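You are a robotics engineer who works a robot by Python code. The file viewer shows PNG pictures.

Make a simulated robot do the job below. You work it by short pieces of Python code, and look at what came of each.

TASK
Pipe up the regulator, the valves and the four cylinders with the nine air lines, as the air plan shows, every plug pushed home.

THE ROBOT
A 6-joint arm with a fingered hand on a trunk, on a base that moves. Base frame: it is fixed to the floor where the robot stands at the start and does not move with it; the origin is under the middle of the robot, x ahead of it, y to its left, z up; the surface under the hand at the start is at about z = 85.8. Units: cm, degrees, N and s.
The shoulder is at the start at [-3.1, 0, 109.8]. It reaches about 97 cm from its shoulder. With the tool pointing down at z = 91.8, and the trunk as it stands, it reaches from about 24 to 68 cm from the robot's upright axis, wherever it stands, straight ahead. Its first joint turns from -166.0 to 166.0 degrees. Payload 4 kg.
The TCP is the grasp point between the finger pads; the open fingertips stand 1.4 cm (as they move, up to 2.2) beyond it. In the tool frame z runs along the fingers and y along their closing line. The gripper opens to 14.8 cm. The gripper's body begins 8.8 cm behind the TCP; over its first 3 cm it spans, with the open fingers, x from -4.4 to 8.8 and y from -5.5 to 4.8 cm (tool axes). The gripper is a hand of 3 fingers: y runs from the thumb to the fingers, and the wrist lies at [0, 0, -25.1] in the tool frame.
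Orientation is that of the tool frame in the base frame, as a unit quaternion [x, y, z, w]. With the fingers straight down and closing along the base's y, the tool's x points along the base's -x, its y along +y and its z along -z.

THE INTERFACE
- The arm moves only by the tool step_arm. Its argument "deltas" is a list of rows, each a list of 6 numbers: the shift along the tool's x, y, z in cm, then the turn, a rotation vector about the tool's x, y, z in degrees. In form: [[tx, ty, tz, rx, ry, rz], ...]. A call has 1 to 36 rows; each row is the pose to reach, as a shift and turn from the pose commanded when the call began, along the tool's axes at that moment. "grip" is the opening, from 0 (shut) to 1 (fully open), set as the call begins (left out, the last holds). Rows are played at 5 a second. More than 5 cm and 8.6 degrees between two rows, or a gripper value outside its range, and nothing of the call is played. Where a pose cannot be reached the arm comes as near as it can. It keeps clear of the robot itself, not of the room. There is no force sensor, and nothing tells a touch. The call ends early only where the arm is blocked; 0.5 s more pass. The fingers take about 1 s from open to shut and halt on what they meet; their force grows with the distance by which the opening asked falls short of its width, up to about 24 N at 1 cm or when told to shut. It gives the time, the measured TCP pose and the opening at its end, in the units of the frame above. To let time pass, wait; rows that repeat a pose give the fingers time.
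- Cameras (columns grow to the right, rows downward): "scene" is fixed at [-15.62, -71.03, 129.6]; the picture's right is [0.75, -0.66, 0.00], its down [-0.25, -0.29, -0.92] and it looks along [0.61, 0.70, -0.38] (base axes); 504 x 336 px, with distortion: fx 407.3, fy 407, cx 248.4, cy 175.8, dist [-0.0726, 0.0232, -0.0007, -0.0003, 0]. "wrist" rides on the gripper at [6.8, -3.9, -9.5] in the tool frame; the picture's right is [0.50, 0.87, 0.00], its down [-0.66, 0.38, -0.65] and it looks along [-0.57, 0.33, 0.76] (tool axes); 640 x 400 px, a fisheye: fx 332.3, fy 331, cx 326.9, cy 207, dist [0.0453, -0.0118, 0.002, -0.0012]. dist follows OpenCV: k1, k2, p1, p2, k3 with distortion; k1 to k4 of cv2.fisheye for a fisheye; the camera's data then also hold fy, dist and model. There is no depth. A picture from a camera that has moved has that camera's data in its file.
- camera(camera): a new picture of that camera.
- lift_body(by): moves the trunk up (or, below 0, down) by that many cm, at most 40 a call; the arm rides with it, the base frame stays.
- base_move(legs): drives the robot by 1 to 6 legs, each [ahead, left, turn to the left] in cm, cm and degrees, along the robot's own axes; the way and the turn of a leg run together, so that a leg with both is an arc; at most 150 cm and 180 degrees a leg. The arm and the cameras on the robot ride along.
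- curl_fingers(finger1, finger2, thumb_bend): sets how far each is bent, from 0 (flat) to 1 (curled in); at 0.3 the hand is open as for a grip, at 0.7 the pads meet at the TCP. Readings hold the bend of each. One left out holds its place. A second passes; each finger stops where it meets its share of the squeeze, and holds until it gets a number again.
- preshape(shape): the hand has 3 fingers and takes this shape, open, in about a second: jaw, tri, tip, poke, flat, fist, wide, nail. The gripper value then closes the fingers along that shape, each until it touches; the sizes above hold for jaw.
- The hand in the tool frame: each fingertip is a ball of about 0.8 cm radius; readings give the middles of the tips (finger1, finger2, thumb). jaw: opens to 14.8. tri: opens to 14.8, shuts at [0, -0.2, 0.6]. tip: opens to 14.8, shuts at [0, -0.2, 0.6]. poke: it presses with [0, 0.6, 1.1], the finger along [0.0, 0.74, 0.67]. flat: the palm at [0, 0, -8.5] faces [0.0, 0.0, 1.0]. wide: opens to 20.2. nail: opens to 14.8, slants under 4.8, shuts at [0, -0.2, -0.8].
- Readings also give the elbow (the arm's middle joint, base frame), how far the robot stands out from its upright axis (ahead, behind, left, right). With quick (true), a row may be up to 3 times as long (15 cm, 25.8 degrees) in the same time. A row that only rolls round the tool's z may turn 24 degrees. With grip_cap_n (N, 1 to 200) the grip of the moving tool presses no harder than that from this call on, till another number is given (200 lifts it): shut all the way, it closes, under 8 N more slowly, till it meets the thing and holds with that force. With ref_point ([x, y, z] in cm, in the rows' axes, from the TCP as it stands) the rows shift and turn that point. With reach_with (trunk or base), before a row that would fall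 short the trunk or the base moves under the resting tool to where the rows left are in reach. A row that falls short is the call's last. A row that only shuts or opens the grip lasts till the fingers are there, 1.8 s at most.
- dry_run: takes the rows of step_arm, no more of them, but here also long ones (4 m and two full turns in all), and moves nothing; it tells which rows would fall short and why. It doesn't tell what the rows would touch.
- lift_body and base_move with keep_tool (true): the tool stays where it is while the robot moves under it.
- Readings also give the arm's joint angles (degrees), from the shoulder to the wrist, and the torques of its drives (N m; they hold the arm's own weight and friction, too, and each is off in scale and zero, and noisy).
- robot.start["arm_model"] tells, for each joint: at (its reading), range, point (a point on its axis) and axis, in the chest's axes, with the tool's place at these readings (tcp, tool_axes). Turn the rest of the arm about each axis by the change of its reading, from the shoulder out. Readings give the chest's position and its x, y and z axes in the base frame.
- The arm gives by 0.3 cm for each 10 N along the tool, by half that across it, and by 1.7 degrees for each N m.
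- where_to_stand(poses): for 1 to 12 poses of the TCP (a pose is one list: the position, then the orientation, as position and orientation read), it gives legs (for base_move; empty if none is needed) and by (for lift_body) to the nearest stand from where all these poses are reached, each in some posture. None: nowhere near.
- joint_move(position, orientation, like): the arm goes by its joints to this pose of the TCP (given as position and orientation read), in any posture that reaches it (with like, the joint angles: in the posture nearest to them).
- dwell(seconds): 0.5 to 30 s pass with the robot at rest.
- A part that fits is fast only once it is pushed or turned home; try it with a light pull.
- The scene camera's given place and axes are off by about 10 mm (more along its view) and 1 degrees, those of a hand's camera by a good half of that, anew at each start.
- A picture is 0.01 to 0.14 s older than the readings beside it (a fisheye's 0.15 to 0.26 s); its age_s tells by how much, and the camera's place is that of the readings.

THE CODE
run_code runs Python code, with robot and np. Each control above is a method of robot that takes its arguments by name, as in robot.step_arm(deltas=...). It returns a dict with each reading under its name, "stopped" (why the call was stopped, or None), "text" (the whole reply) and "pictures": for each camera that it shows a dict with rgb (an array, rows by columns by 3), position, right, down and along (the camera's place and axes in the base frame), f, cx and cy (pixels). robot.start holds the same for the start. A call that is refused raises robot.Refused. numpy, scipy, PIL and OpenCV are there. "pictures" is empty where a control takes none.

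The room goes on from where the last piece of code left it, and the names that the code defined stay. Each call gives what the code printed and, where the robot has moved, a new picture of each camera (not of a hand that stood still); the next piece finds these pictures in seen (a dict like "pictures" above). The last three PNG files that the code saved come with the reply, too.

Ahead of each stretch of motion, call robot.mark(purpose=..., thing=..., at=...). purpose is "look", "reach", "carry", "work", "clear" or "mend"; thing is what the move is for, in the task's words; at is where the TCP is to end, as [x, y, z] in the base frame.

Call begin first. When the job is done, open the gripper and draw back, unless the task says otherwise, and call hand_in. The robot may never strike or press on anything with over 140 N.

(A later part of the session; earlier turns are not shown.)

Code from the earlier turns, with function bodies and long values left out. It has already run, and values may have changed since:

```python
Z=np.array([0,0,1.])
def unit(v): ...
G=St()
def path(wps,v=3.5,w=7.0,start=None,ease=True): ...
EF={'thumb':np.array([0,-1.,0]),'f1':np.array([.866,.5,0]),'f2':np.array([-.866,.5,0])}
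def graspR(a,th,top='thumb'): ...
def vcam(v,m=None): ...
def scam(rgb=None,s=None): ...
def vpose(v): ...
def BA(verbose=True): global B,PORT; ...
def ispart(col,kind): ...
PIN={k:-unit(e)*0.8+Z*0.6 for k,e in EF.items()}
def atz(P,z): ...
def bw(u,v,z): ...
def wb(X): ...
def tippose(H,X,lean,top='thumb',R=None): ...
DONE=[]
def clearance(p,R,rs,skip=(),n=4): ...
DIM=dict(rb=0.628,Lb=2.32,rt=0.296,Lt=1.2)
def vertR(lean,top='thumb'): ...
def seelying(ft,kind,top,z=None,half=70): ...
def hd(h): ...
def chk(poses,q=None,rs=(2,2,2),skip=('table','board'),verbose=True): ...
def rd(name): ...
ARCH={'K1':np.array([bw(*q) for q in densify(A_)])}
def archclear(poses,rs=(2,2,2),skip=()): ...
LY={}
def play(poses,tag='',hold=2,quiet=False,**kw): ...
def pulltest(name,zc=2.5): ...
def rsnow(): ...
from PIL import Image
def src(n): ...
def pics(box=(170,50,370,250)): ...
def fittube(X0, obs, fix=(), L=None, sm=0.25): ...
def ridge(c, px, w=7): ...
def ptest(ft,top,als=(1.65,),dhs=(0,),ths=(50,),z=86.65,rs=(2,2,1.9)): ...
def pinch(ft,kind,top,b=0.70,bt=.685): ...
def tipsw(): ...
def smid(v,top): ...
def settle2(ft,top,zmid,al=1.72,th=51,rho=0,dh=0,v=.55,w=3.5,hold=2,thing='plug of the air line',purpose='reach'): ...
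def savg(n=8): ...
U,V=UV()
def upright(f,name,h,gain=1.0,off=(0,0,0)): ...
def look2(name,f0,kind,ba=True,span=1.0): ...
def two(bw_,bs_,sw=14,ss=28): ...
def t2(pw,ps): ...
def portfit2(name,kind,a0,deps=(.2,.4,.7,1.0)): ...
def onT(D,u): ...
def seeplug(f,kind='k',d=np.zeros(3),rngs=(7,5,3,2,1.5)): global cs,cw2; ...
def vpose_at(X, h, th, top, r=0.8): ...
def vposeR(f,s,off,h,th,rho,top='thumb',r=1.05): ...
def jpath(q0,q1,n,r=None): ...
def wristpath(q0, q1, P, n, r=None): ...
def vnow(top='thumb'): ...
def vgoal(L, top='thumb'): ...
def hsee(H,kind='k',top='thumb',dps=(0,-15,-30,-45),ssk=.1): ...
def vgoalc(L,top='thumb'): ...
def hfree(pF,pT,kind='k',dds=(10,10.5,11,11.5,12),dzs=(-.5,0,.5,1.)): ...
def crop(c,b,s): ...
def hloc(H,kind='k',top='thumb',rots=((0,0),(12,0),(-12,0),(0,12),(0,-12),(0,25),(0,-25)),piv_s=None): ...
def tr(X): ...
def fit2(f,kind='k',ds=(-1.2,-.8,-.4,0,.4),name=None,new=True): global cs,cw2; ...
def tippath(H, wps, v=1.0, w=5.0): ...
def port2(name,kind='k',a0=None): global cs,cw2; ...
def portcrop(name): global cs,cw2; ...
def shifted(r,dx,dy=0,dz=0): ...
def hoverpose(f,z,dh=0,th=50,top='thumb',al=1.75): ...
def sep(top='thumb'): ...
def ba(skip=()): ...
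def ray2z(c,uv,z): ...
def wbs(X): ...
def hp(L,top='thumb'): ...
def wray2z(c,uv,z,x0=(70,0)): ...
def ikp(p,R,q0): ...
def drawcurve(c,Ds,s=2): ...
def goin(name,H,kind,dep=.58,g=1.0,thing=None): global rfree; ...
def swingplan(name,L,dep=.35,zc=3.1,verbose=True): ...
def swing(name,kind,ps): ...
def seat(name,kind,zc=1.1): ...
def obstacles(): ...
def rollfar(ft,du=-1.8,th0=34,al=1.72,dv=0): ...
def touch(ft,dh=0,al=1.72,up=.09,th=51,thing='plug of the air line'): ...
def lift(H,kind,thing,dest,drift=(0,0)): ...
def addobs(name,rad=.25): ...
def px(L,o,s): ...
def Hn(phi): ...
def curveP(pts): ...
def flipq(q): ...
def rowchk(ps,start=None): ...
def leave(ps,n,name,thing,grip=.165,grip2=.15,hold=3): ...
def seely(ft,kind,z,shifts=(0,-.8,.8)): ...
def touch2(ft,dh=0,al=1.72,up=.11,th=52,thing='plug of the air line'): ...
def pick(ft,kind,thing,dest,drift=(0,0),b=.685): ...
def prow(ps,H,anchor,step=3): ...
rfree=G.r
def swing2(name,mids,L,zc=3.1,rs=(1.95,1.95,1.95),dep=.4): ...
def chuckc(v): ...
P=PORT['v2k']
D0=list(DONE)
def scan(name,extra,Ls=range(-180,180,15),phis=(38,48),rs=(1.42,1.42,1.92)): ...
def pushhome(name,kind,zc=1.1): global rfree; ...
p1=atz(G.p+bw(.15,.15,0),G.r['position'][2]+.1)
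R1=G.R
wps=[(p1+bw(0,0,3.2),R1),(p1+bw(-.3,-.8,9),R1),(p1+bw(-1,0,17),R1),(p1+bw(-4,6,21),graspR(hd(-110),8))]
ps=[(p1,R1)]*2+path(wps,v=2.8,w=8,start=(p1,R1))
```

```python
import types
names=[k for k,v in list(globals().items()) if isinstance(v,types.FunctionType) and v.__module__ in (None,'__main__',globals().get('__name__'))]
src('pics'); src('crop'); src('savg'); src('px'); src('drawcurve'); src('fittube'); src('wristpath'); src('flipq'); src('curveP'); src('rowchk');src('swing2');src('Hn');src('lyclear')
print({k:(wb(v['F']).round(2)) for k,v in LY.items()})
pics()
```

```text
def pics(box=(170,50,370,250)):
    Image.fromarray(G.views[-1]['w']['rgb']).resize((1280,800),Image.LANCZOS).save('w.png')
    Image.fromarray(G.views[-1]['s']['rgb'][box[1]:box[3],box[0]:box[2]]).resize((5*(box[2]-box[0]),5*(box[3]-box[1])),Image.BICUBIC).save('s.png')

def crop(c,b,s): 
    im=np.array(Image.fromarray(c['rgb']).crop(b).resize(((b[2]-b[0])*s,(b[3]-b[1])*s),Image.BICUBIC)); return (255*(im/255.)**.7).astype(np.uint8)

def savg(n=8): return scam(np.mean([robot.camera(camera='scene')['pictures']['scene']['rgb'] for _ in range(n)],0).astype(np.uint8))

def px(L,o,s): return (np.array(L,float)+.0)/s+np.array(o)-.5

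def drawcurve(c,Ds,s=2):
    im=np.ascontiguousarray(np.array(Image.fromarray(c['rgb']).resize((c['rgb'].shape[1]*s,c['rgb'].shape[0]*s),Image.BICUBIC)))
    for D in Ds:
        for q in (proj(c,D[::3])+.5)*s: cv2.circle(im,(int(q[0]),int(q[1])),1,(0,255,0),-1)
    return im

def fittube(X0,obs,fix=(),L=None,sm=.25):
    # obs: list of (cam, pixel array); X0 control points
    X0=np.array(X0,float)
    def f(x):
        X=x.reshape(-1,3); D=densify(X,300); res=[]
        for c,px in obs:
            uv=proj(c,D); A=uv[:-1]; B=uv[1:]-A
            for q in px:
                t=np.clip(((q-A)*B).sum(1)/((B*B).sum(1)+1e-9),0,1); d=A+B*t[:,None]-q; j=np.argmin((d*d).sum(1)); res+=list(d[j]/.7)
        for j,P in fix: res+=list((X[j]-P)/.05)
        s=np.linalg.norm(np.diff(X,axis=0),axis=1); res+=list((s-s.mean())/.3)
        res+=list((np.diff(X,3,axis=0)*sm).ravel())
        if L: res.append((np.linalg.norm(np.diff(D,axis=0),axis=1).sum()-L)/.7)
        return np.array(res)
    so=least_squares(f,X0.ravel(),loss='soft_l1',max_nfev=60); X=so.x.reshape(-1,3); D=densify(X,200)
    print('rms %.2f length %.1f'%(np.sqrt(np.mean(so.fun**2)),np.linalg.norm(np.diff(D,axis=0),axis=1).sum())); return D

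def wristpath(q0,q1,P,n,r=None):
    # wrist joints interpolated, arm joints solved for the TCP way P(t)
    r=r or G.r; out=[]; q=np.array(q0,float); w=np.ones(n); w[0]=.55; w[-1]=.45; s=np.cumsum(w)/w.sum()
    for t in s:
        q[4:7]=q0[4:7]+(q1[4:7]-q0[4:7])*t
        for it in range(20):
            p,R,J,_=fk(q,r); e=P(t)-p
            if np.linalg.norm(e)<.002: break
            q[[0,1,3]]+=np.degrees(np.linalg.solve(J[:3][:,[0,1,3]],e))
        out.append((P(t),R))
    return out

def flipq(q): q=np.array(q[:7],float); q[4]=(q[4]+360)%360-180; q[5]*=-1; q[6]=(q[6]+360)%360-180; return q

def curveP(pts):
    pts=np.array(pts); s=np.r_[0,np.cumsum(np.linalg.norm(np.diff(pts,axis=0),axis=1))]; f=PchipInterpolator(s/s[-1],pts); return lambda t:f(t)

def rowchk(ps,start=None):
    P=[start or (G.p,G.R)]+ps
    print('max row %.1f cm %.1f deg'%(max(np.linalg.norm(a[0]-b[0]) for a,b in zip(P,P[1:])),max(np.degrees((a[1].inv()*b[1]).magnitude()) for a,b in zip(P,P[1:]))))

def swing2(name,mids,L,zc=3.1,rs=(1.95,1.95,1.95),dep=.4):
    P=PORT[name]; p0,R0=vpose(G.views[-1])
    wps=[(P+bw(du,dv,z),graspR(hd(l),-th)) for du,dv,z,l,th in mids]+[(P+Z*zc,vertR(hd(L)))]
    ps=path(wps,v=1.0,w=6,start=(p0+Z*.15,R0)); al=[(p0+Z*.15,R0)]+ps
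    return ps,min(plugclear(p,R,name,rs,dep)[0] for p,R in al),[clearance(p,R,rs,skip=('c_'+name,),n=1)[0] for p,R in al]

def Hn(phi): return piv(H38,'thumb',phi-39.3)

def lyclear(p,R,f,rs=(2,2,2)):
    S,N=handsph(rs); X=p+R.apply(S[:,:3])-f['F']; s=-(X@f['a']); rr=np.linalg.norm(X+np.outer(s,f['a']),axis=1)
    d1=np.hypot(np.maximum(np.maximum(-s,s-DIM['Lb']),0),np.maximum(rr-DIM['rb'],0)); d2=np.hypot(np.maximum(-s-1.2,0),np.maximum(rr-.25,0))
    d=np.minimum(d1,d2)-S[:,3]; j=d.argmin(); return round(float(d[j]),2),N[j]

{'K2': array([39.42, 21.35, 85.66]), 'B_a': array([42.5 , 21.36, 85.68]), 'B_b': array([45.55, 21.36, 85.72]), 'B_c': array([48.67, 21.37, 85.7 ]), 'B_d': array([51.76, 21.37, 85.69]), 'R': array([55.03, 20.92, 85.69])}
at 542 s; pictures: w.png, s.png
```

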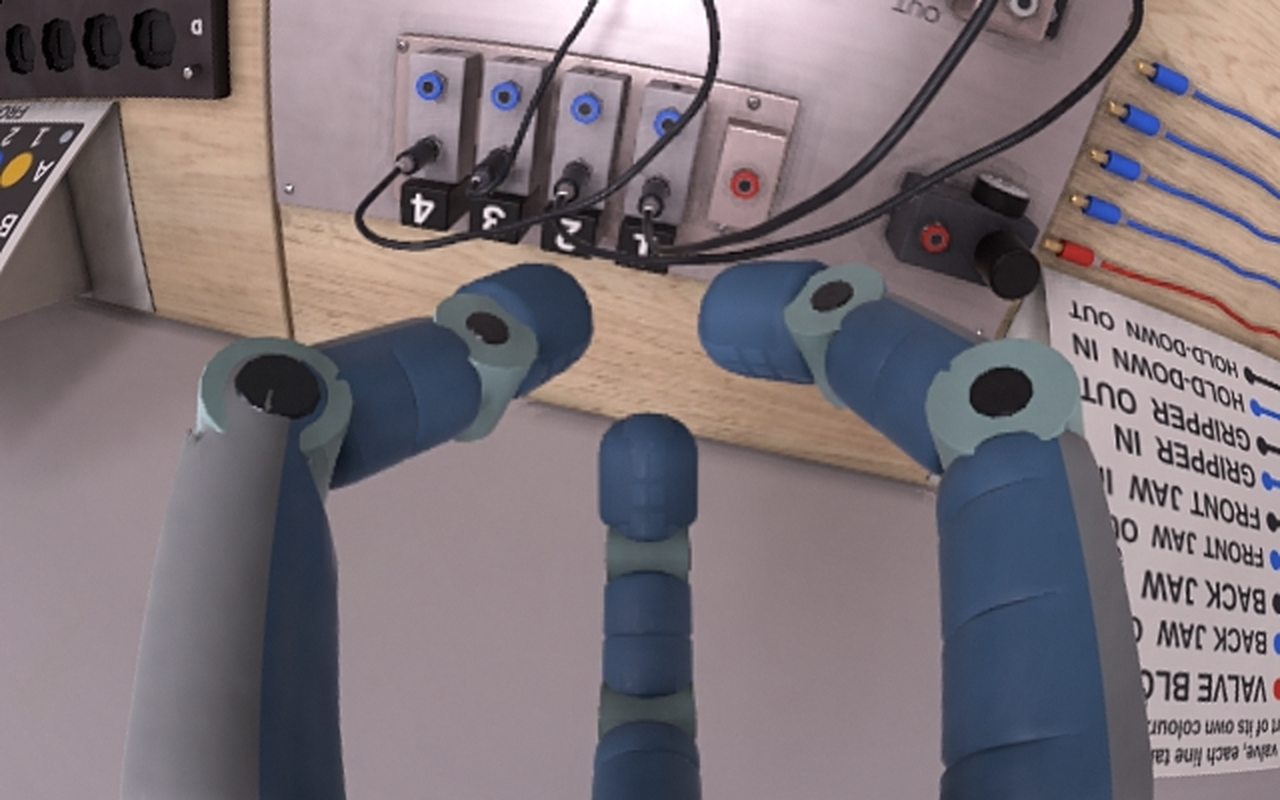

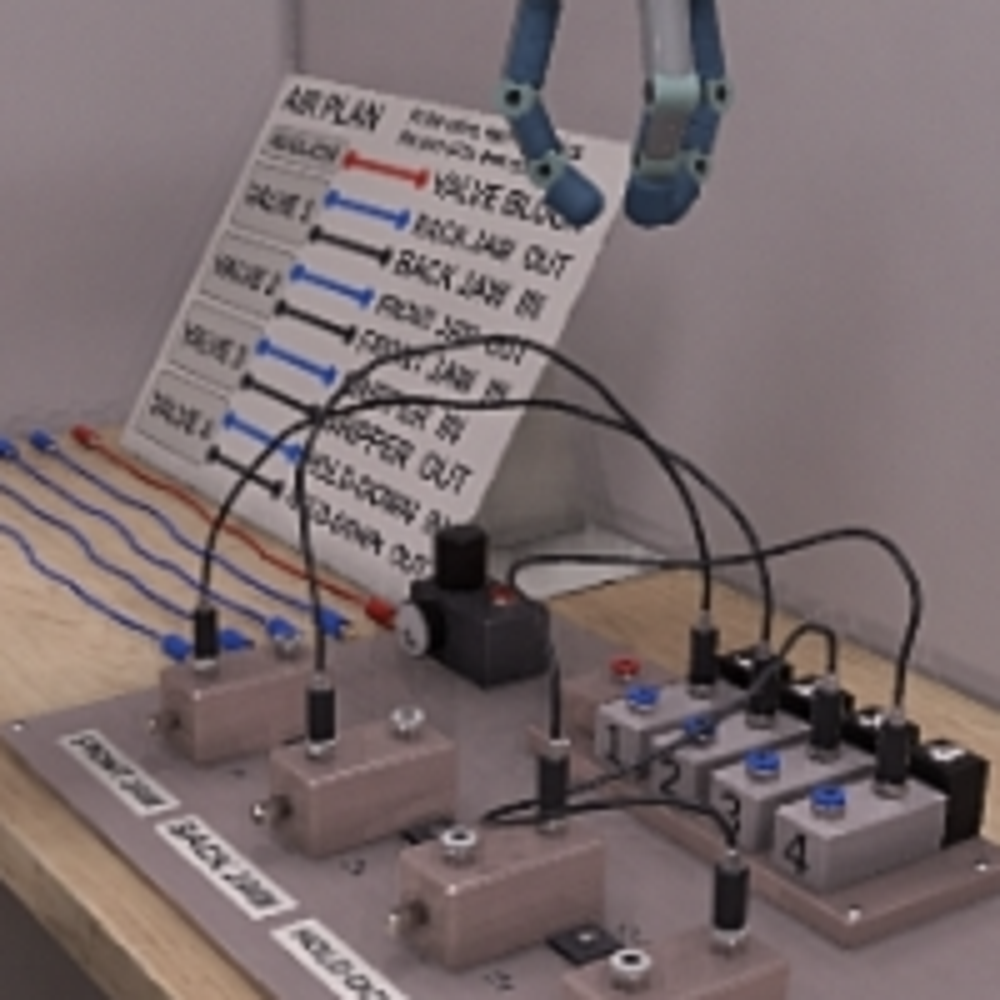

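```python
vw=G.views[-1]; cs=scam(vw['s']['rgb']); cw=vcam(vw)
sK2=px([(205,600),(215,520),(260,450),(320,410),(420,398),(520,403),(620,425),(690,462),(745,530),(768,600),(765,640)],(170,50),5)
wK2=px([(1135,0),(1130,40),(1080,100),(1000,150),(900,200),(800,240),(720,258),(650,255),(590,238),(560,215)],(0,0),2)
X0=[PORT['FJin']+Z*3.2,bw(38.3,10.8,98),bw(41,10,102),bw(46,8,104),bw(51,4,104),bw(55,-1,103.5),bw(57,-5.5,101.5),bw(57,-8,98),PORT['v2k']+Z*3.2]
ARCH['K2']=fittube(X0,[(cs,sK2),(cw,wK2)],fix=[(0,X0[0]),(8,X0[8])],L=38.6)
sK4=px([(900,715),(915,620),(905,560),(860,532),(800,542),(740,557),(650,562),(560,560),(520,565),(512,585),(555,680),(555,740)],(170,50),5)
wK4=px([(400,165),(365,200),(365,232),(420,246),(500,235),(600,198),(680,135),(714,60),(708,0)],(0,0),2)
X0=[PORT['v4k']+Z*3.2,bw(57,-17.5,98.5),bw(56,-14.5,101),bw(55,-10,100),bw(53,-6,99),bw(48.5,-4.5,99),bw(45,-7,99),bw(43,-11,98),PORT['HDout']+Z*3.2]
ARCH['K4']=fittube(X0,[(cs,sK4),(cw,wK4)],fix=[(0,X0[0]),(8,X0[8])],L=38.6)
for k in ARCH: print(k,np.round(wbs(ARCH[k][::len(ARCH[k])//10]),1).tolist())
Image.fromarray(drawcurve(cw,[ARCH[k] for k in ('K1','K2','K4')])).save('w.png')
Image.fromarray(drawcurve(cs,[ARCH[k] for k in ('K1','K2','K4')],3)).save('s.png')
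D0=list(DONE); scan('BJout',[],range(-150,-45,10))
print([ (i,v.get('tag')) for i,v in enumerate(G.views)][178:200])
```

```text
rms 0.55 length 39.9
rms 0.65 length 38.6
K1 [[38.0, -0.4, 94.0], [38.3, 0.9, 97.7], [39.2, 2.8, 101.1], [41.4, 4.3, 103.9], [44.8, 4.5, 105.9], [48.6, 3.4, 106.6], [52.1, 1.6, 106.1], [54.9, -0.6, 104.3], [56.3, -2.5, 101.3], [56.8, -3.9, 97.5]]
K3 [[42.6, -22.8, 94.0], [40.7, -20.1, 95.9], [38.6, -16.8, 95.7], [37.9, -13.1, 96.3], [38.9, -9.6, 97.3], [41.8, -7.2, 98.4], [45.5, -6.8, 99.2], [49.1, -8.2, 99.3], [52.5, -9.7, 98.8], [55.6, -11.4, 97.3]]
K4 [[56.9, -16.8, 94.1], [58.0, -17.1, 97.7], [57.8, -14.3, 100.6], [57.3, -10.9, 100.3], [56.3, -7.6, 98.4], [54.0, -4.7, 97.6], [50.8, -2.8, 97.7], [46.9, -3.2, 98.4], [44.6, -5.8, 98.2], [43.8, -9.4, 96.5]]
K2 [[38.0, 10.8, 94.0], [38.4, 10.1, 98.0], [41.0, 10.4, 100.9], [44.4, 9.7, 102.8], [47.6, 7.4, 103.6], [50.4, 4.6, 103.5], [53.0, 1.7, 103.3], [55.0, -1.7, 102.6], [56.1, -5.0, 100.8], [56.6, -7.5, 97.8]]
== BJout with []
-150  0.64 th.2/P_BJin  0.45 th.1/BJ | chuck  0.57 th.1/P_BJin
-140  1.18 th.2/BJ  0.61 th.2/BJ | chuck  1.10 th.1/P_BJin
-130  1.19 th.2/BJ  0.72 th.2/BJ | chuck  1.48 f1.2/BJ
-120  1.01 f1.1/P_BJin  0.77 th.2/BJ | chuck  1.48 f1.2/BJ
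-110  0.90 f1.1/P_BJin  0.78 f1.1/P_BJin | chuck  1.48 f1.1/P_BJin
-100  0.89 f1.1/P_BJin  0.80 f1.1/P_BJin | chuck  0.99 f1.1/P_BJin
 -90  0.96 f1.1/P_BJin  0.74 th.0/P_HDout | chuck  0.55 f1.1/P_BJin
 -80  1.17 f1.1/P_BJin  0.82 th.2/BJ | chuck  0.17 f1.1/P_BJin
 -70  1.21 th.2/BJ  0.80 th.2/BJ | chuck -0.06 f1.1/P_BJin
 -60  1.19 th.2/BJ  0.75 th.2/BJ | chuck -0.07 f1.1/P_BJin
 -50  1.21 th.2/BJ  0.78 th.2/BJ | chuck  0.01 f1.1/P_BJin
[(178, 'lift'), (179, 'lift'), (180, 'lift'), (181, 'ring'), (182, 'hover'), (183, 'hover'), (184, 'mouth'), (185, 'enter'), (186, 'push'), (187, 'chuck'), (188, 'push'), (189, 'pull'), (190, 'rise'), (191, 'hover'), (192, 'settle'), (193, 'settle'), (194, 'pinch'), (195, 'hover'), (196, 'hover'), (197, 'settle'), (198, 'pinch'), (199, 'lift')]
at 542 s; pictures: w.png, s.png
```

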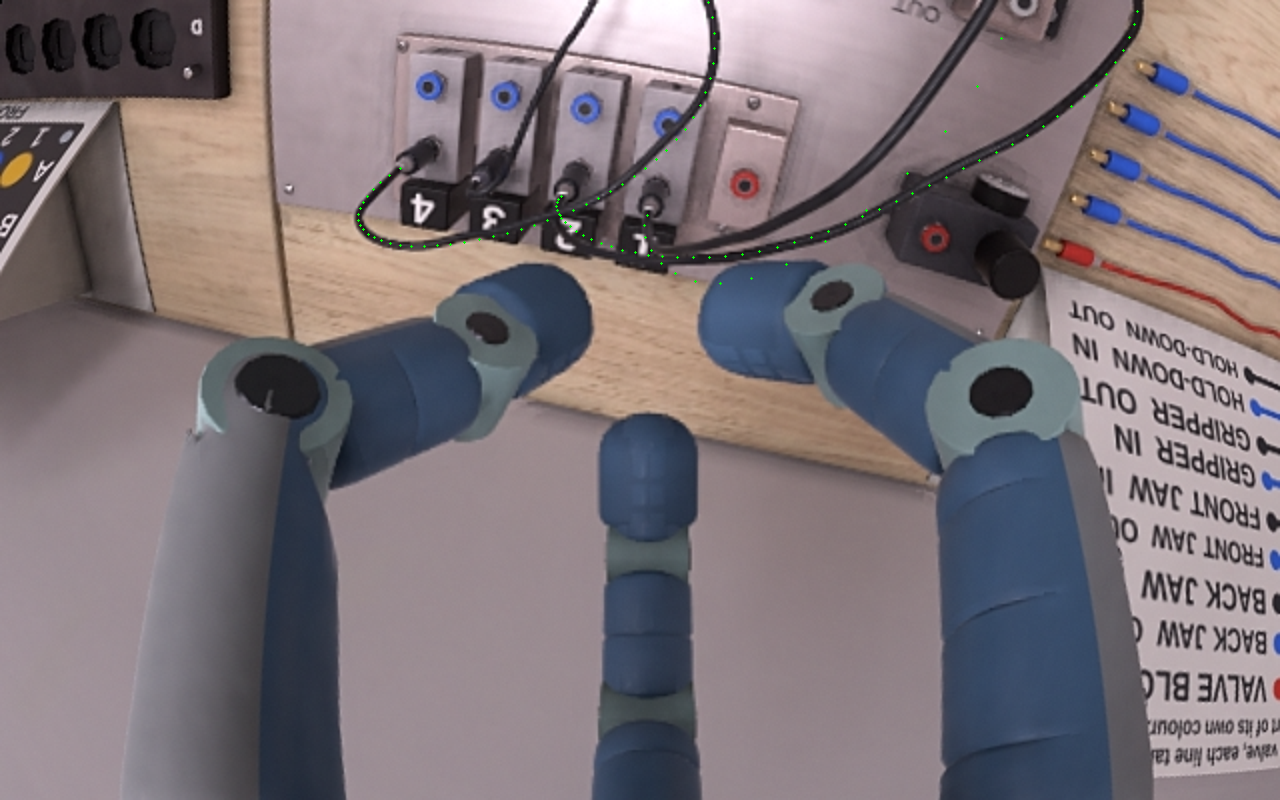

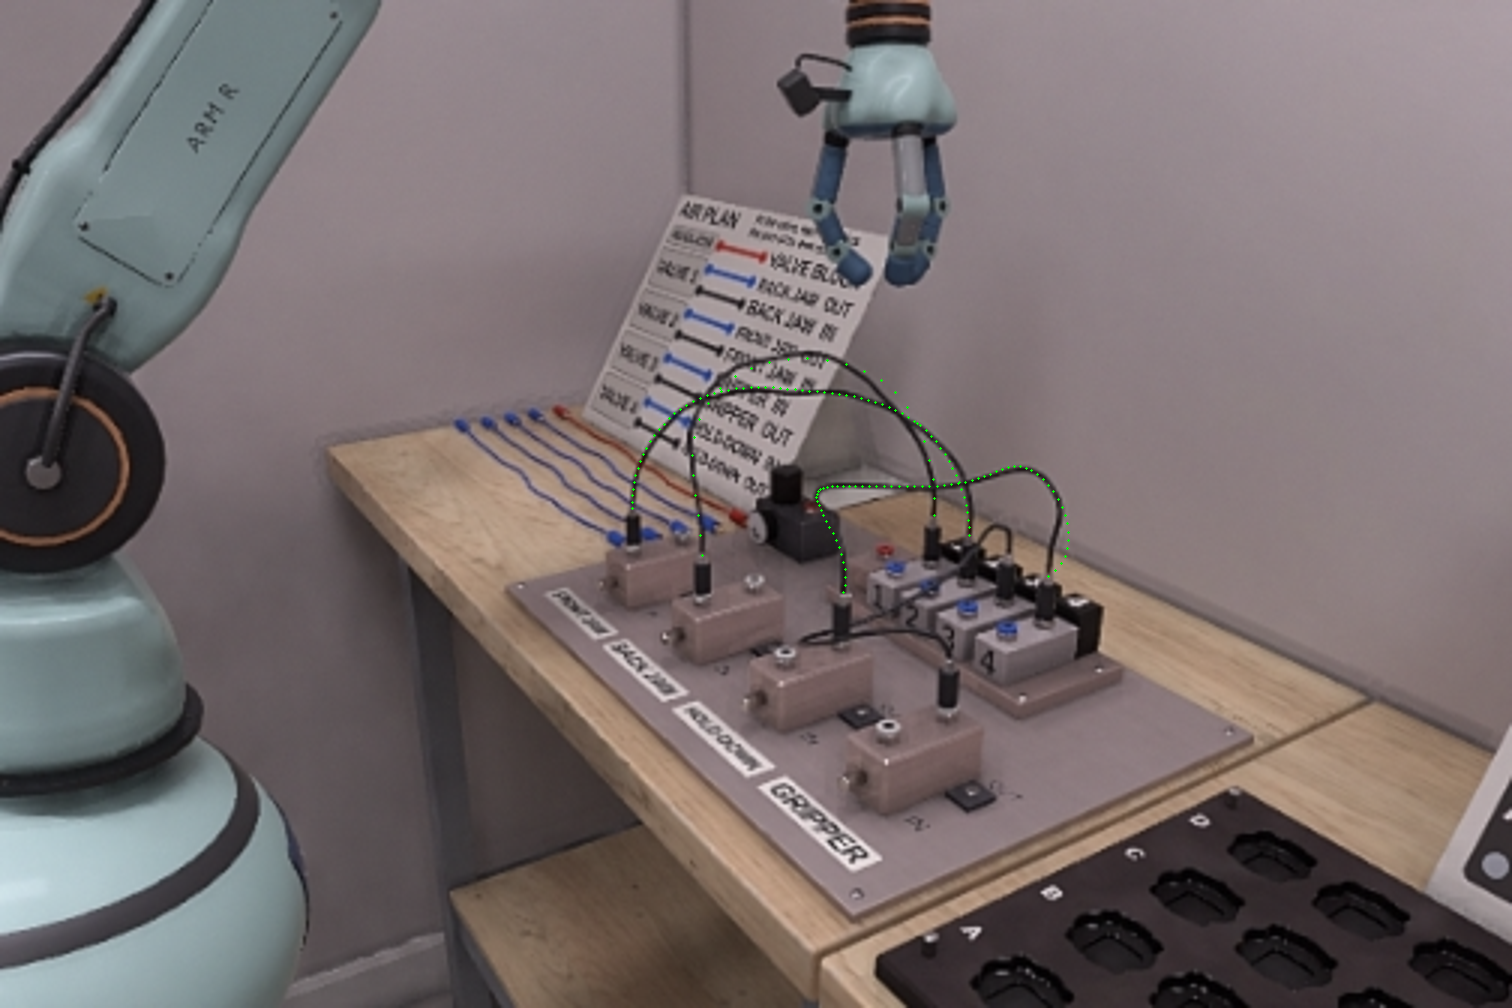

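```python
def vdesc(i):
    v=G.views[i]; p,R=vpose(v); P=wb(p+R.apply(PIN['thumb'])); z=wb(R.apply([0,0,1.])); e=wb(R.apply(unit(EF['thumb'])))
    hx_=np.cross(z,e); h=np.degrees(np.arctan2(-hx_[0],hx_[1])); 
    a=np.array([np.cos(np.radians(h)),np.sin(np.radians(h)),0])
    if e@a<0: a=-a; h=(h+360)%360-180
    th=np.degrees(np.arctan2(z@a,-z[2]))
    return '%d %-7s pin %s head %.0f th %.0f'%(i,v.get('tag'),np.round(P,1),h,th)
print(len(G.views))
for i in range(205,len(G.views)): print(vdesc(i))
print(LY['B_a'].keys(), DIM)
```

```text
267
205 push    pin [ 57. -16.  92.] head -95 th -0
206 pull    pin [ 57.  -16.   92.2] head -95 th -0
207 pre     pin [69.3 13.1 88.2] head 62 th 50
208 settle  pin [69.1 12.7 86.1] head 69 th 51
209 settle  pin [69.1 12.7 86. ] head 69 th 51
210 settle  pin [69.1 12.9 85.9] head 69 th 51
211 pinch   pin [69.1 12.9 85.9] head 69 th 51
212 lift    pin [68.8 12.4 88.4] head 69 th 51
213 carry   pin [ 53.4  -4.9 113.4] head 139 th 4
214 hover   pin [ 42.8 -12.1  95.6] head -124 th -35
215 servo   pin [ 42.6 -12.1  94.3] head -124 th -34
216 enter   pin [ 42.5 -11.9  93.1] head -124 th -34
217 swing   pin [ 43.  -10.9  93.3] head -122 th 0
218 push    pin [ 43.  -11.1  92.1] head -122 th -0
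219 pull    pin [ 43.  -11.   92.3] head -122 th -0
220 hover   pin [39.4 64.3 88.1] head 90 th 36
221 roll    pin [37.8 64.5 86.1] head 91 th 50
222 settle  pin [38.1 64.6 85.8] head 93 th 51
223 pinch   pin [38.1 64.6 85.8] head 93 th 51
224 lift    pin [37.9 64.4 88.4] head 93 th 51
225 down    pin [37.8 64.3 85.8] head 93 th 51
226 hover   pin [39.5 23.1 87.9] head -90 th 22
227 roll    pin [37.7 22.9 86.3] head -90 th 50
228 settle  pin [38.  23.  85.8] head -93 th 51
229 pinch   pin [38.  23.1 85.8] head -93 th 51
230 lift    pin [38.1 23.1 88.3] head -93 th 51
231 hover   pin [38.  10.6 95.4] head -117 th -39
232 servo   pin [38.1 10.5 94.3] head -117 th -49
233 enter   pin [37.9 10.6 93.3] head -117 th -49
234 press   pin [37.8 10.5 93. ] head -117 th -49
235 swing   pin [38.4 11.6 93.3] head -117 th 0
236 push    pin [38.4 11.4 92.1] head -117 th -0
237 pull    pin [38.3 11.4 92.3] head -117 th 0
238 hover   pin [39.6 45.2 88.2] head 96 th 50
239 settle  pin [39.2 44.6 85.8] head 99 th 52
240 pinch   pin [39.2 44.7 85.8] head 99 th 52
241 settle  pin [38.8 44.6 85.9] head 99 th 52
242 settle  pin [38.7 44.9 85.9] head 100 th 51
243 pinch   pin [38.8 44.9 85.9] head 100 th 51
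244 settle  pin [38.9 44.9 85.9] head 100 th 51
245 settle  pin [38.8 44.8 85.8] head 100 th 51
246 pinch   pin [38.8 44.9 85.7] head 100 th 51
247 lift    pin [38.9 44.3 88.3] head 100 th 51
248 down    pin [36.2 44.3 85.9] head 96 th 50
249 open    pin [36.7 44.4 86.2] head 96 th 50
250 settle  pin [36.9 44.5 86.2] head 106 th 51
251 settle  pin [37.  44.5 86.2] head 106 th 51
252 settle  pin [36.9 44.7 85.8] head 106 th 51
253 settle  pin [37.  44.7 85.8] head 106 th 51
254 pinch   pin [36.9 44.8 85.8] head 106 th 51
255 lift    pin [37.2 44.2 88.3] head 106 th 51
256 carry   pin [ 56.4  -2.3 111.9] head -86 th 14
257 hover   pin [57.1 -8.8 95.4] head -142 th -45
258 servo   pin [56.9 -8.6 94.3] head -143 th -44
259 enter   pin [56.8 -8.6 93.4] head -143 th -44
260 swing   pin [57.4 -7.7 93.3] head -120 th -0
261 push    pin [57.3 -7.7 92.8] head -120 th -0
262 pull    pin [57.3 -7.7 93. ] head -120 th -0
263 push    pin [57.2 -7.8 92.2] head -120 th -1
264 push    pin [57.2 -7.9 92.2] head -120 th -1
265 pull    pin [57.1 -7.8 92.4] head -120 th -0
266 rise    pin [ 53.   -1.7 113.4] head -110 th 8
dict_keys(['F', 'a', 'dim', 'sd', 'E', 'rms', 'n']) {'rb': 0.628, 'Lb': 2.32, 'rt': 0.296, 'Lt': 1.2}
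at 542 s; pictures: none, as the robot has not moved
```

```python
ps=path(hp([(47,13,111,262,14),(42.7,22.8,99,270,20),(42.55,23.08,91,270,22),(42.55,23.08,87.9,270,22)]),v=4.0,w=7)
chk(ps); print(archclear(ps)); rowchk(ps)
robot.mark(purpose='reach',thing='near plug of the first blue air line',at=ps[-1][0].tolist())
play(ps,tag='hover',hold=3,grip=.15)
f=seelying(LY['B_a'],'b','thumb',85.65); pics()
```

```text
rows 12 end q [-26.  37.   0.  91. -25.  61. -38.] min margin [137.  81.  99.  56. 139.  31. 105.] min q6 61 max step 5 err 0.00 clear ((4.84, 'th.2', 'FJfoot'), 11)
[(5.5, 'f1.2', 'K1', 1), (6.9, 'th.2', 'K2', 5), (14.7, 'th.2', 'K3', 0), (14.8, 'f1.2', 'K4', 0)]
max row 4.0 cm 3.6 deg
t 544.7 pos [45.68, 15.16, 88.72] err [-0.02 -0.03 -0.04] rot err [ 0.02  0.12 -0.05] gap 2.27 stopped None
  tips [[1.61, 1.05, 0.54], [-1.69, 0.95, 0.59], [-0.04, -1.98, 0.55]] bend [0.64, 0.64, 0.64] 
  q [-26.2, 36.6, 0.0, 90.7, -24.8, 60.9, -38.8] tau [-1.19, -21.99, -0.19, -5.34, -0.21, 0.19, 0.02]
lying [42.59 21.61 85.65] heading -87.6 phi 67.9 skew -2.5 | along -1.64 up 2.15 side 0.09 n [20] rms 0.47
at 545 s; pictures: scene, wrist, a.png, w.png, s.png
```

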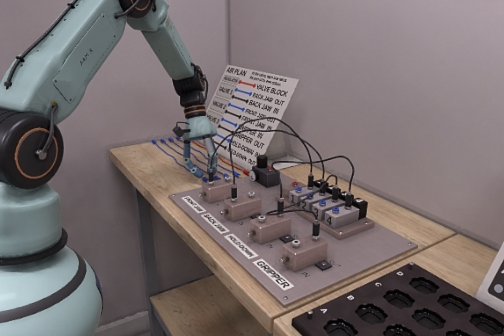

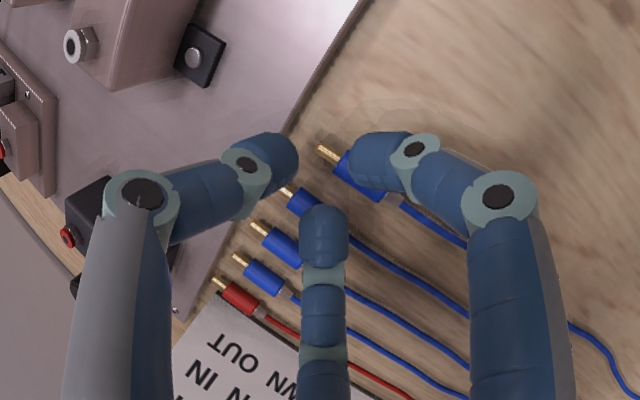

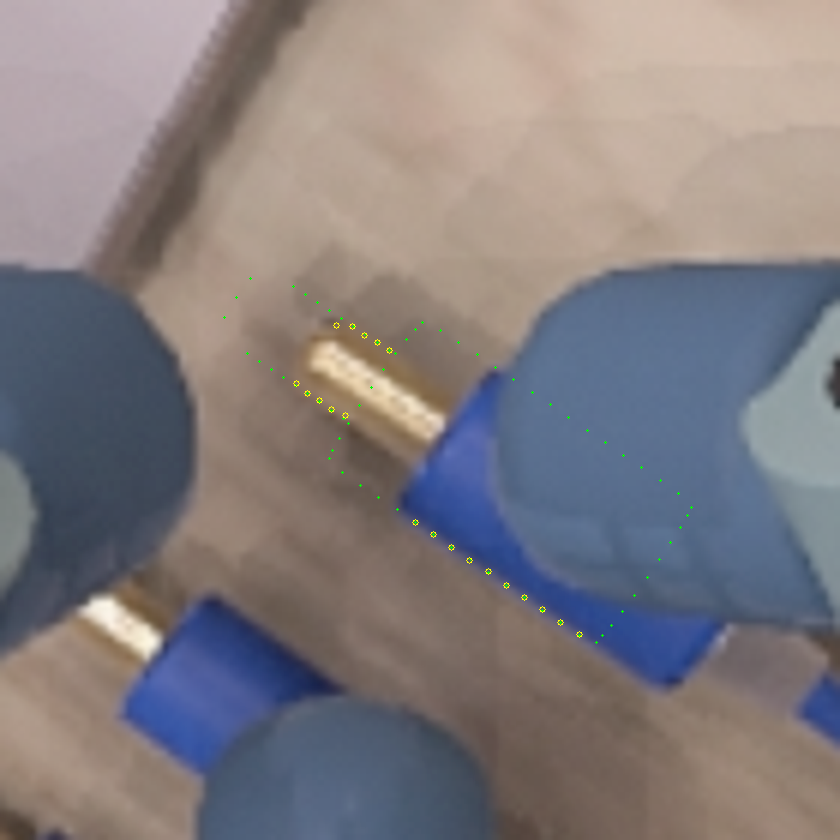

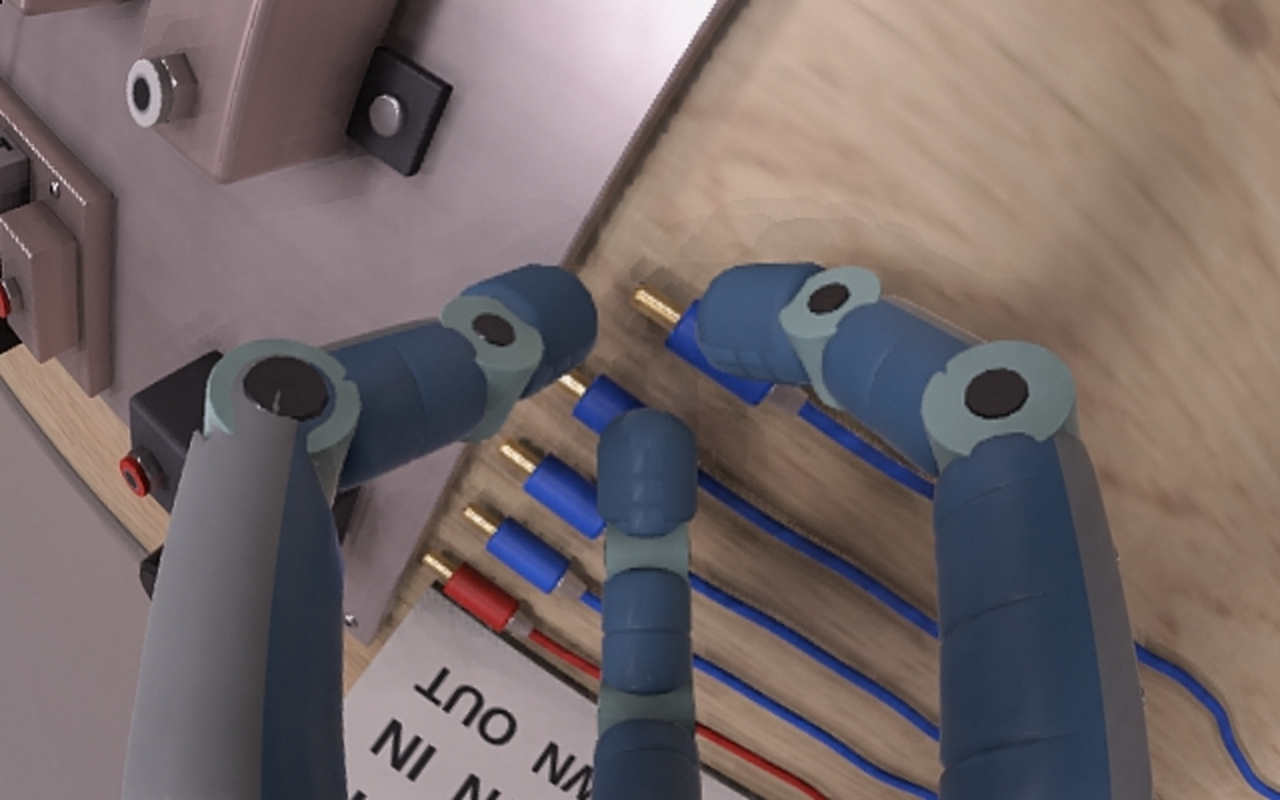

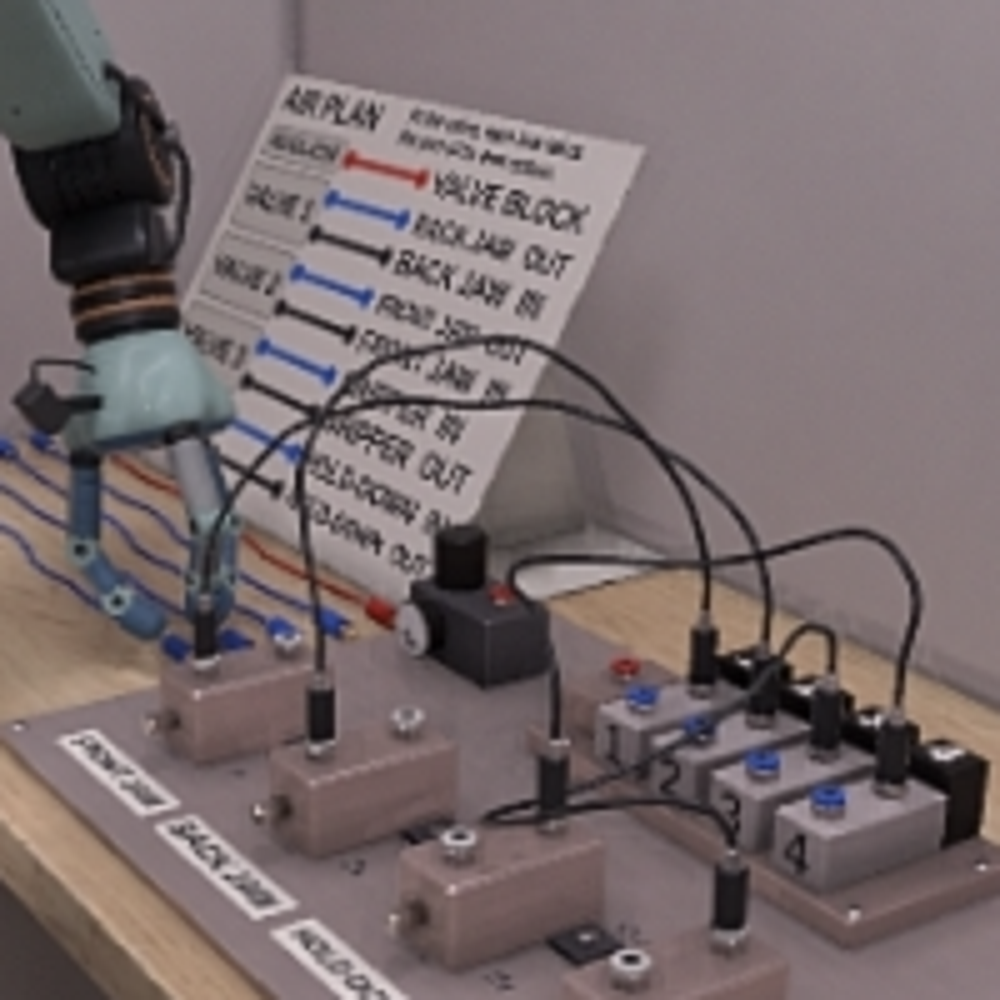

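```python
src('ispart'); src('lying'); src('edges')
f=seely(f,'b',85.65,shifts=(-.6,-.9,-1.2))
```

```text
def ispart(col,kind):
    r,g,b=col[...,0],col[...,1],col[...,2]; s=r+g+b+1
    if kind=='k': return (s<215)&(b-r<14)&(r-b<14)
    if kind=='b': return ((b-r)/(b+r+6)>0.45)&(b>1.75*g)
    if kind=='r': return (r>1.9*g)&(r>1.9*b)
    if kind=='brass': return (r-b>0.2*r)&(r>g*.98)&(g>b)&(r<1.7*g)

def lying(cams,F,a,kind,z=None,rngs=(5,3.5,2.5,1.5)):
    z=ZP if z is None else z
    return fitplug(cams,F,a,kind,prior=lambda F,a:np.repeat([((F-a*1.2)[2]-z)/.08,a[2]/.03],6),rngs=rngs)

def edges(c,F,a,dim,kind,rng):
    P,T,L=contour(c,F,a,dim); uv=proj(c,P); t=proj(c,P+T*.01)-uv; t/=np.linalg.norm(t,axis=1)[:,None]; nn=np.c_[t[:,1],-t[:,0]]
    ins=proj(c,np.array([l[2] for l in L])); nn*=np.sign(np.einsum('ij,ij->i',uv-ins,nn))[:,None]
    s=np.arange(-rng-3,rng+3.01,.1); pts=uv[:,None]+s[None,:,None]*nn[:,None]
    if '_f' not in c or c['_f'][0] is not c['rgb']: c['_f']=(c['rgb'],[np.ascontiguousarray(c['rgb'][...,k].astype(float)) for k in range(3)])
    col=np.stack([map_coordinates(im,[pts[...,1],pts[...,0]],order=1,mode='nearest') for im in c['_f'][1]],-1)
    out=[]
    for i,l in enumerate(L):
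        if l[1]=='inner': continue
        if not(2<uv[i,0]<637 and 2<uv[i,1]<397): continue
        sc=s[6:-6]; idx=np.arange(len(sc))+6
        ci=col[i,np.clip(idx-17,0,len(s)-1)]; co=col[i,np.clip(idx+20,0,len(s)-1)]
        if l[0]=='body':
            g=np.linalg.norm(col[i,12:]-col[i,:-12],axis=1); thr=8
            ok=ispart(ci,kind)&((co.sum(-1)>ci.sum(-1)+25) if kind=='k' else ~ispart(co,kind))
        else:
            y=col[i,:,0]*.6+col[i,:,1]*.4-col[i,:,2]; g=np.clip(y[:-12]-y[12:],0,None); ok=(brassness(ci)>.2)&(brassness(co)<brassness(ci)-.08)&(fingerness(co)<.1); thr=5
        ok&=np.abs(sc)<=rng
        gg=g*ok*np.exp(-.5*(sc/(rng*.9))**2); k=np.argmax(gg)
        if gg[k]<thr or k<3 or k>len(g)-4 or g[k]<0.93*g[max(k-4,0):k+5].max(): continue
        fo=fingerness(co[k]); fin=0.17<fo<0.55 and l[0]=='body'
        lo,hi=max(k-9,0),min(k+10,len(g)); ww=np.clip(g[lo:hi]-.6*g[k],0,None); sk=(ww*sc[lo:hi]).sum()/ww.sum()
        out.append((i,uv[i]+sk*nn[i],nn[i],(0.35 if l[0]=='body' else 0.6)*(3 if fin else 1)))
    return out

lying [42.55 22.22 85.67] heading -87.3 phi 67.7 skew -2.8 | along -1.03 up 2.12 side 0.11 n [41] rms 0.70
at 545 s; pictures: a.png
```

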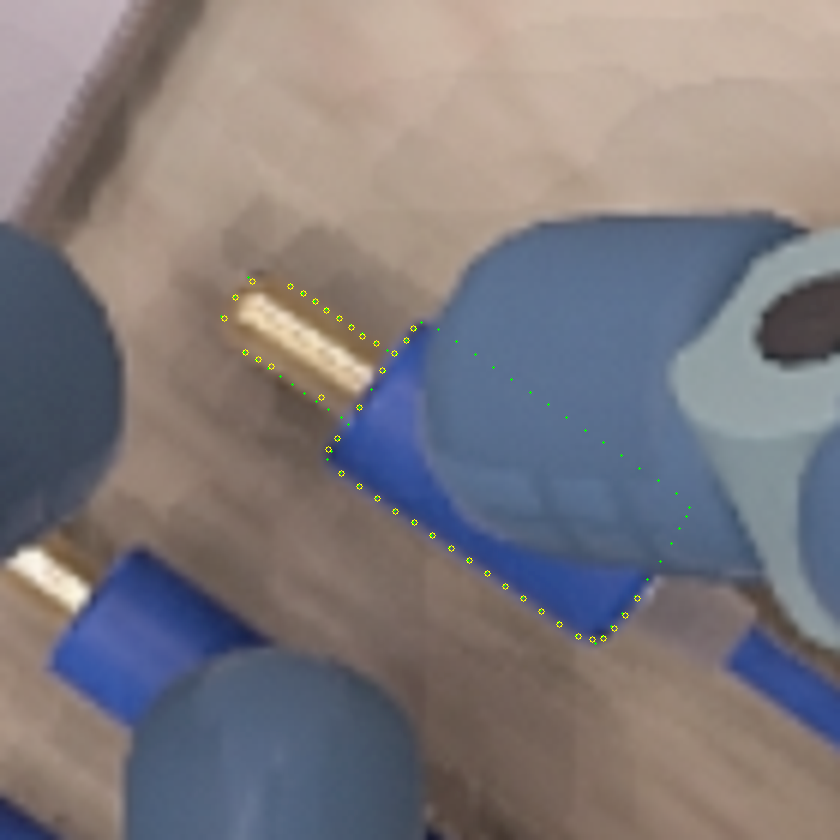

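```python
ps=path(rollfar(f,th0=31),v=.7,w=4.5); chk(ps)
robot.mark(purpose='reach',thing='near plug of the first blue air line',at=ps[-1][0].tolist())
play(ps,tag='roll',hold=2)
f2=dict(f,F=f['F']-U*1.6); f2=seelying(f2,'b','thumb',85.65)
```

```text
rows 9 end q [-36.  52.   0.  77. -39.  86. -28.] min margin [128.  66.  99.  57. 125.  29. 135.] min q6 63 max step 4 err 0.01 clear ((5.09, 'th.2', 'FJfoot'), 0)
t 547.0 pos [43.88, 16.73, 87.35] err [-0.16  0.05 -0.03] rot err [ 0.13 -0.14 -0.25] gap 2.27 stopped None
  tips [[1.61, 1.05, 0.54], [-1.69, 0.91, 0.67], [-0.04, -1.98, 0.55]] bend [0.64, 0.64, 0.64] 
  q [-35.7, 51.9, 0.0, 76.8, -38.5, 86.0, -28.0] tau [-2.03, -23.8, -0.09, -4.72, -0.37, 0.51, 0.03]
lying [40.95 22.23 85.63] heading -92.9 phi 39.8 skew 5.5 | along -1.70 up 0.58 side -0.37 n [32] rms 0.39
at 547 s; pictures: scene, wrist, a.png
```

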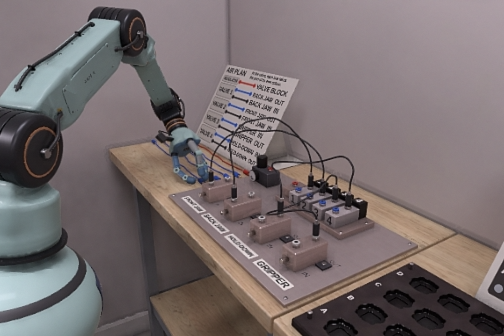

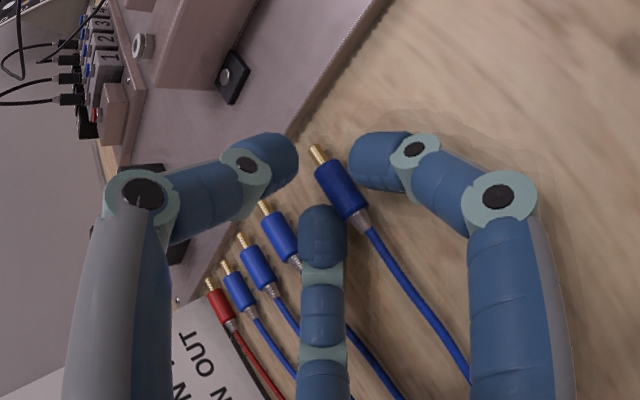

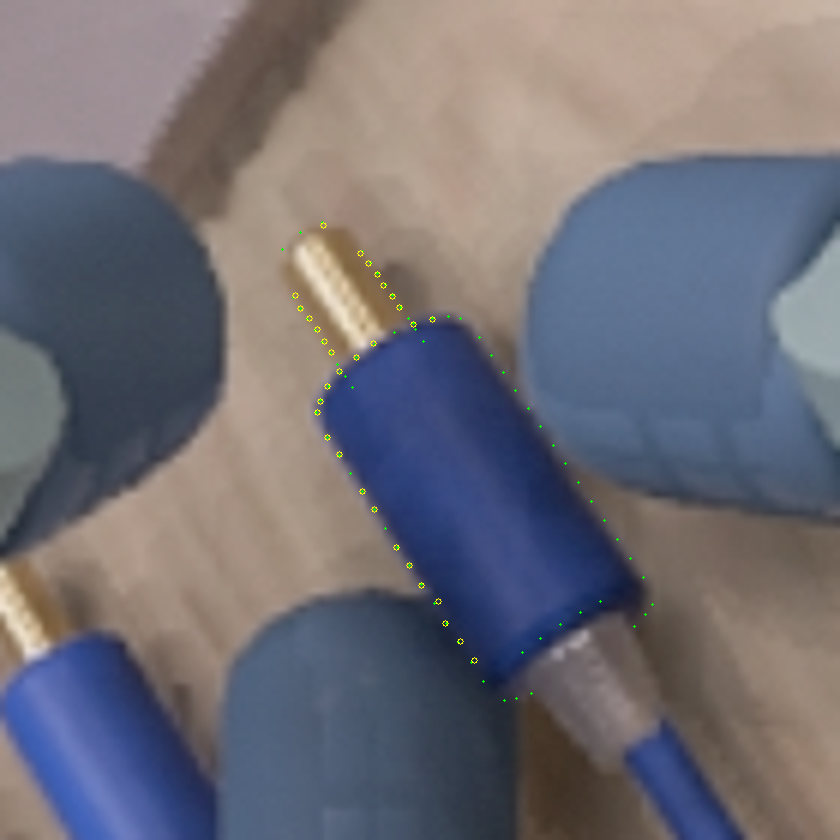

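```python
im=G.views[-1]['w']['rgb'].astype(float)
print(im[185,322:362:2].astype(int).tolist()); print(im[207,336:372:2].astype(int).tolist()); print(im[225,300:350:5].astype(int).tolist())
_ispart0=ispart
def ispart(col,kind):
    if kind=='b':
        r,g,b=col[...,0],col[...,1],col[...,2]
        return (b>1.58*g)&((b-r)/(b+r+6)>0.22)
    return _ispart0(col,kind)
m=ispart(im,'b'); o=im.astype(np.uint8).copy(); o[m]=(255,255,0)
Image.fromarray(o).resize((1280,800),Image.NEAREST).save('w.png')
f2=seelying(f2,'b','thumb',85.65)
```

```text
[[26, 37, 83], [26, 40, 91], [25, 41, 94], [27, 43, 97], [28, 43, 97], [31, 45, 100], [35, 49, 104], [34, 49, 103], [37, 50, 102], [39, 51, 100], [36, 48, 94], [27, 39, 83], [23, 35, 79], [17, 30, 69], [16, 25, 59], [14, 21, 50], [23, 26, 46], [50, 44, 51], [62, 54, 52], [64, 59, 64]]
[[15, 23, 55], [15, 26, 63], [18, 30, 73], [24, 37, 82], [32, 44, 93], [41, 51, 101], [43, 53, 103], [39, 51, 102], [38, 51, 106], [24, 41, 92], [15, 30, 74], [16, 27, 61], [11, 19, 45], [16, 16, 33], [25, 22, 34], [27, 23, 34], [48, 41, 41], [73, 63, 55]]
[[56, 72, 99], [56, 72, 98], [55, 67, 90], [58, 71, 92], [48, 61, 82], [45, 58, 77], [40, 48, 65], [30, 39, 51], [26, 33, 43], [19, 23, 29]]
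lying [40.99 22.2  85.58] heading -93.0 phi 39.7 skew 5.6 | along -1.73 up 0.62 side -0.42 n [49] rms 0.63
at 547 s; pictures: w.png, a.png
```

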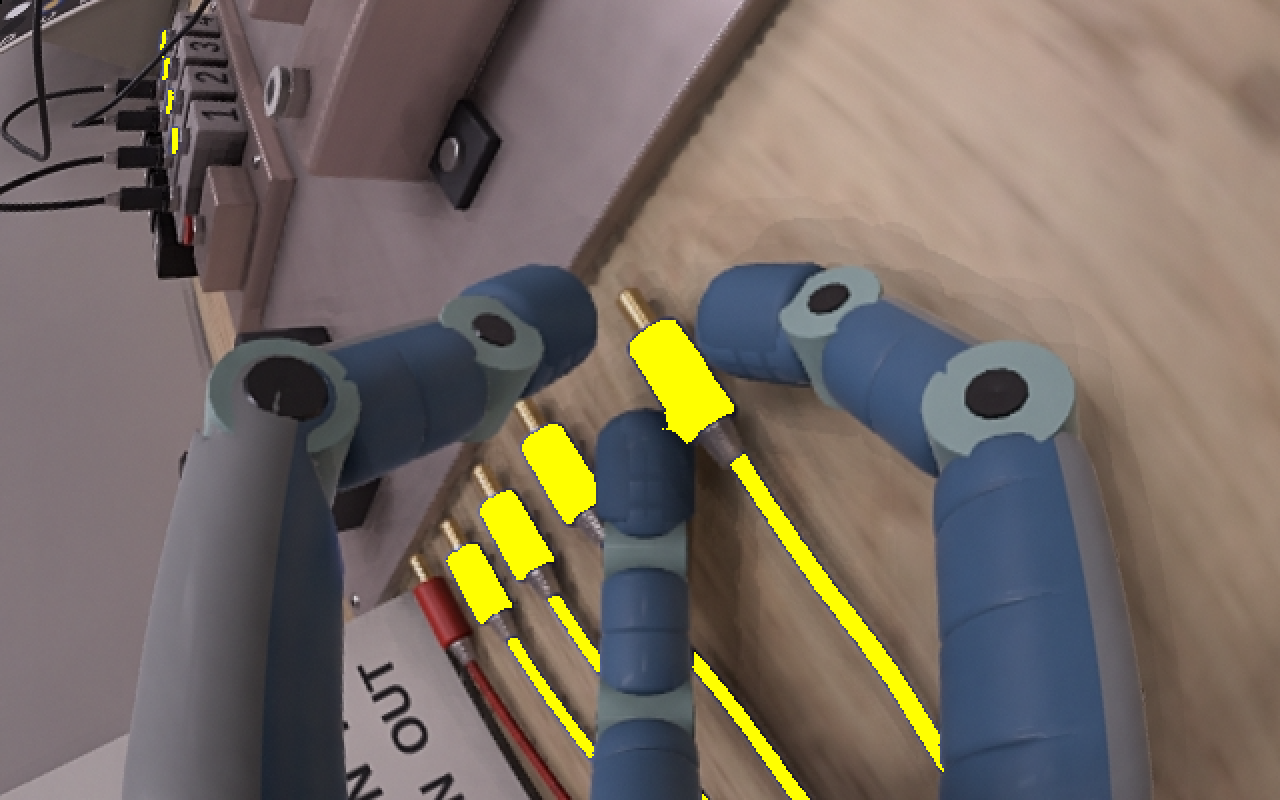

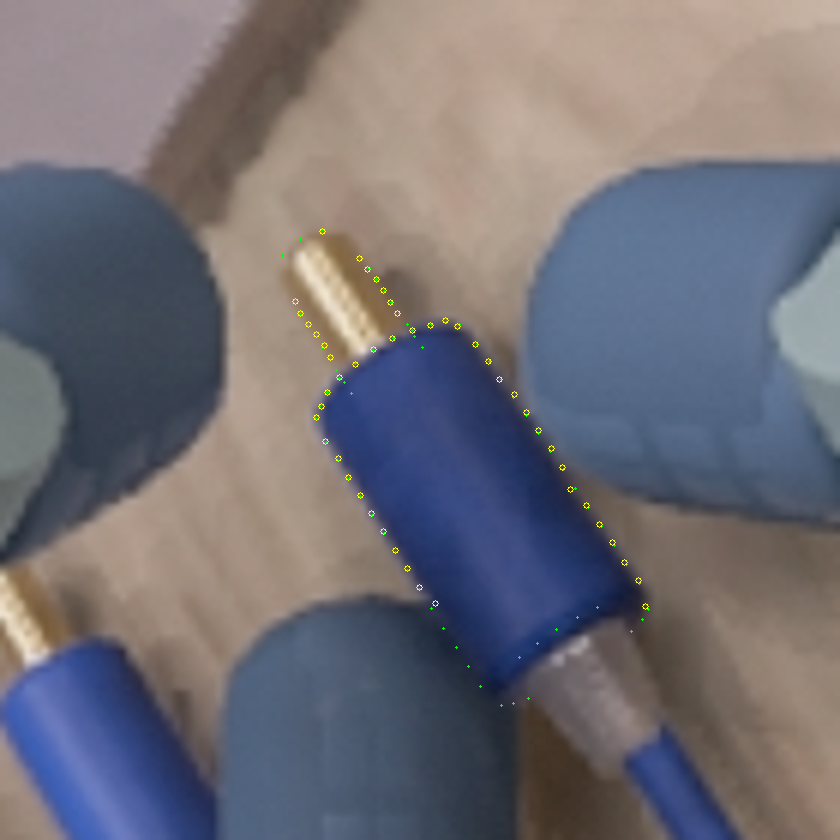

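```python
def ispart(col,kind):
    if kind=='b':
        r,g,b=col[...,0],col[...,1],col[...,2]
        return (b>1.66*g)&((b-r)/(b+r+6)>0.22)
    return _ispart0(col,kind)
r0=touch(f2,dh=3,thing='near plug of the first blue air line')
f3=seelying(f2,'b','thumb',85.6)
```

```text
settle [ 0.46 -0.   -0.52]
t 548.5 pos [44.5, 16.61, 86.98] err [0.02 0.   0.12] rot err [-0.06  0.16  0.19] gap 2.16 stopped None
  tips [[1.56, 0.87, 0.62], [-1.65, 0.91, 0.6], [-0.04, -1.98, 0.55]] bend [0.64, 0.64, 0.64] 
  q [-35.0, 54.6, 0.0, 72.6, -37.9, 89.2, -28.3] tau [-1.48, -23.8, -0.15, -4.86, -0.28, 0.54, 0.0]
force [0.2  0.26 0.18]
lying [40.95 22.18 85.58] heading -93.9 phi 38.3 skew 4.2 | along -1.69 up 0.25 side 0.10 n [43] rms 0.51
at 549 s; pictures: scene, wrist, a.png
```

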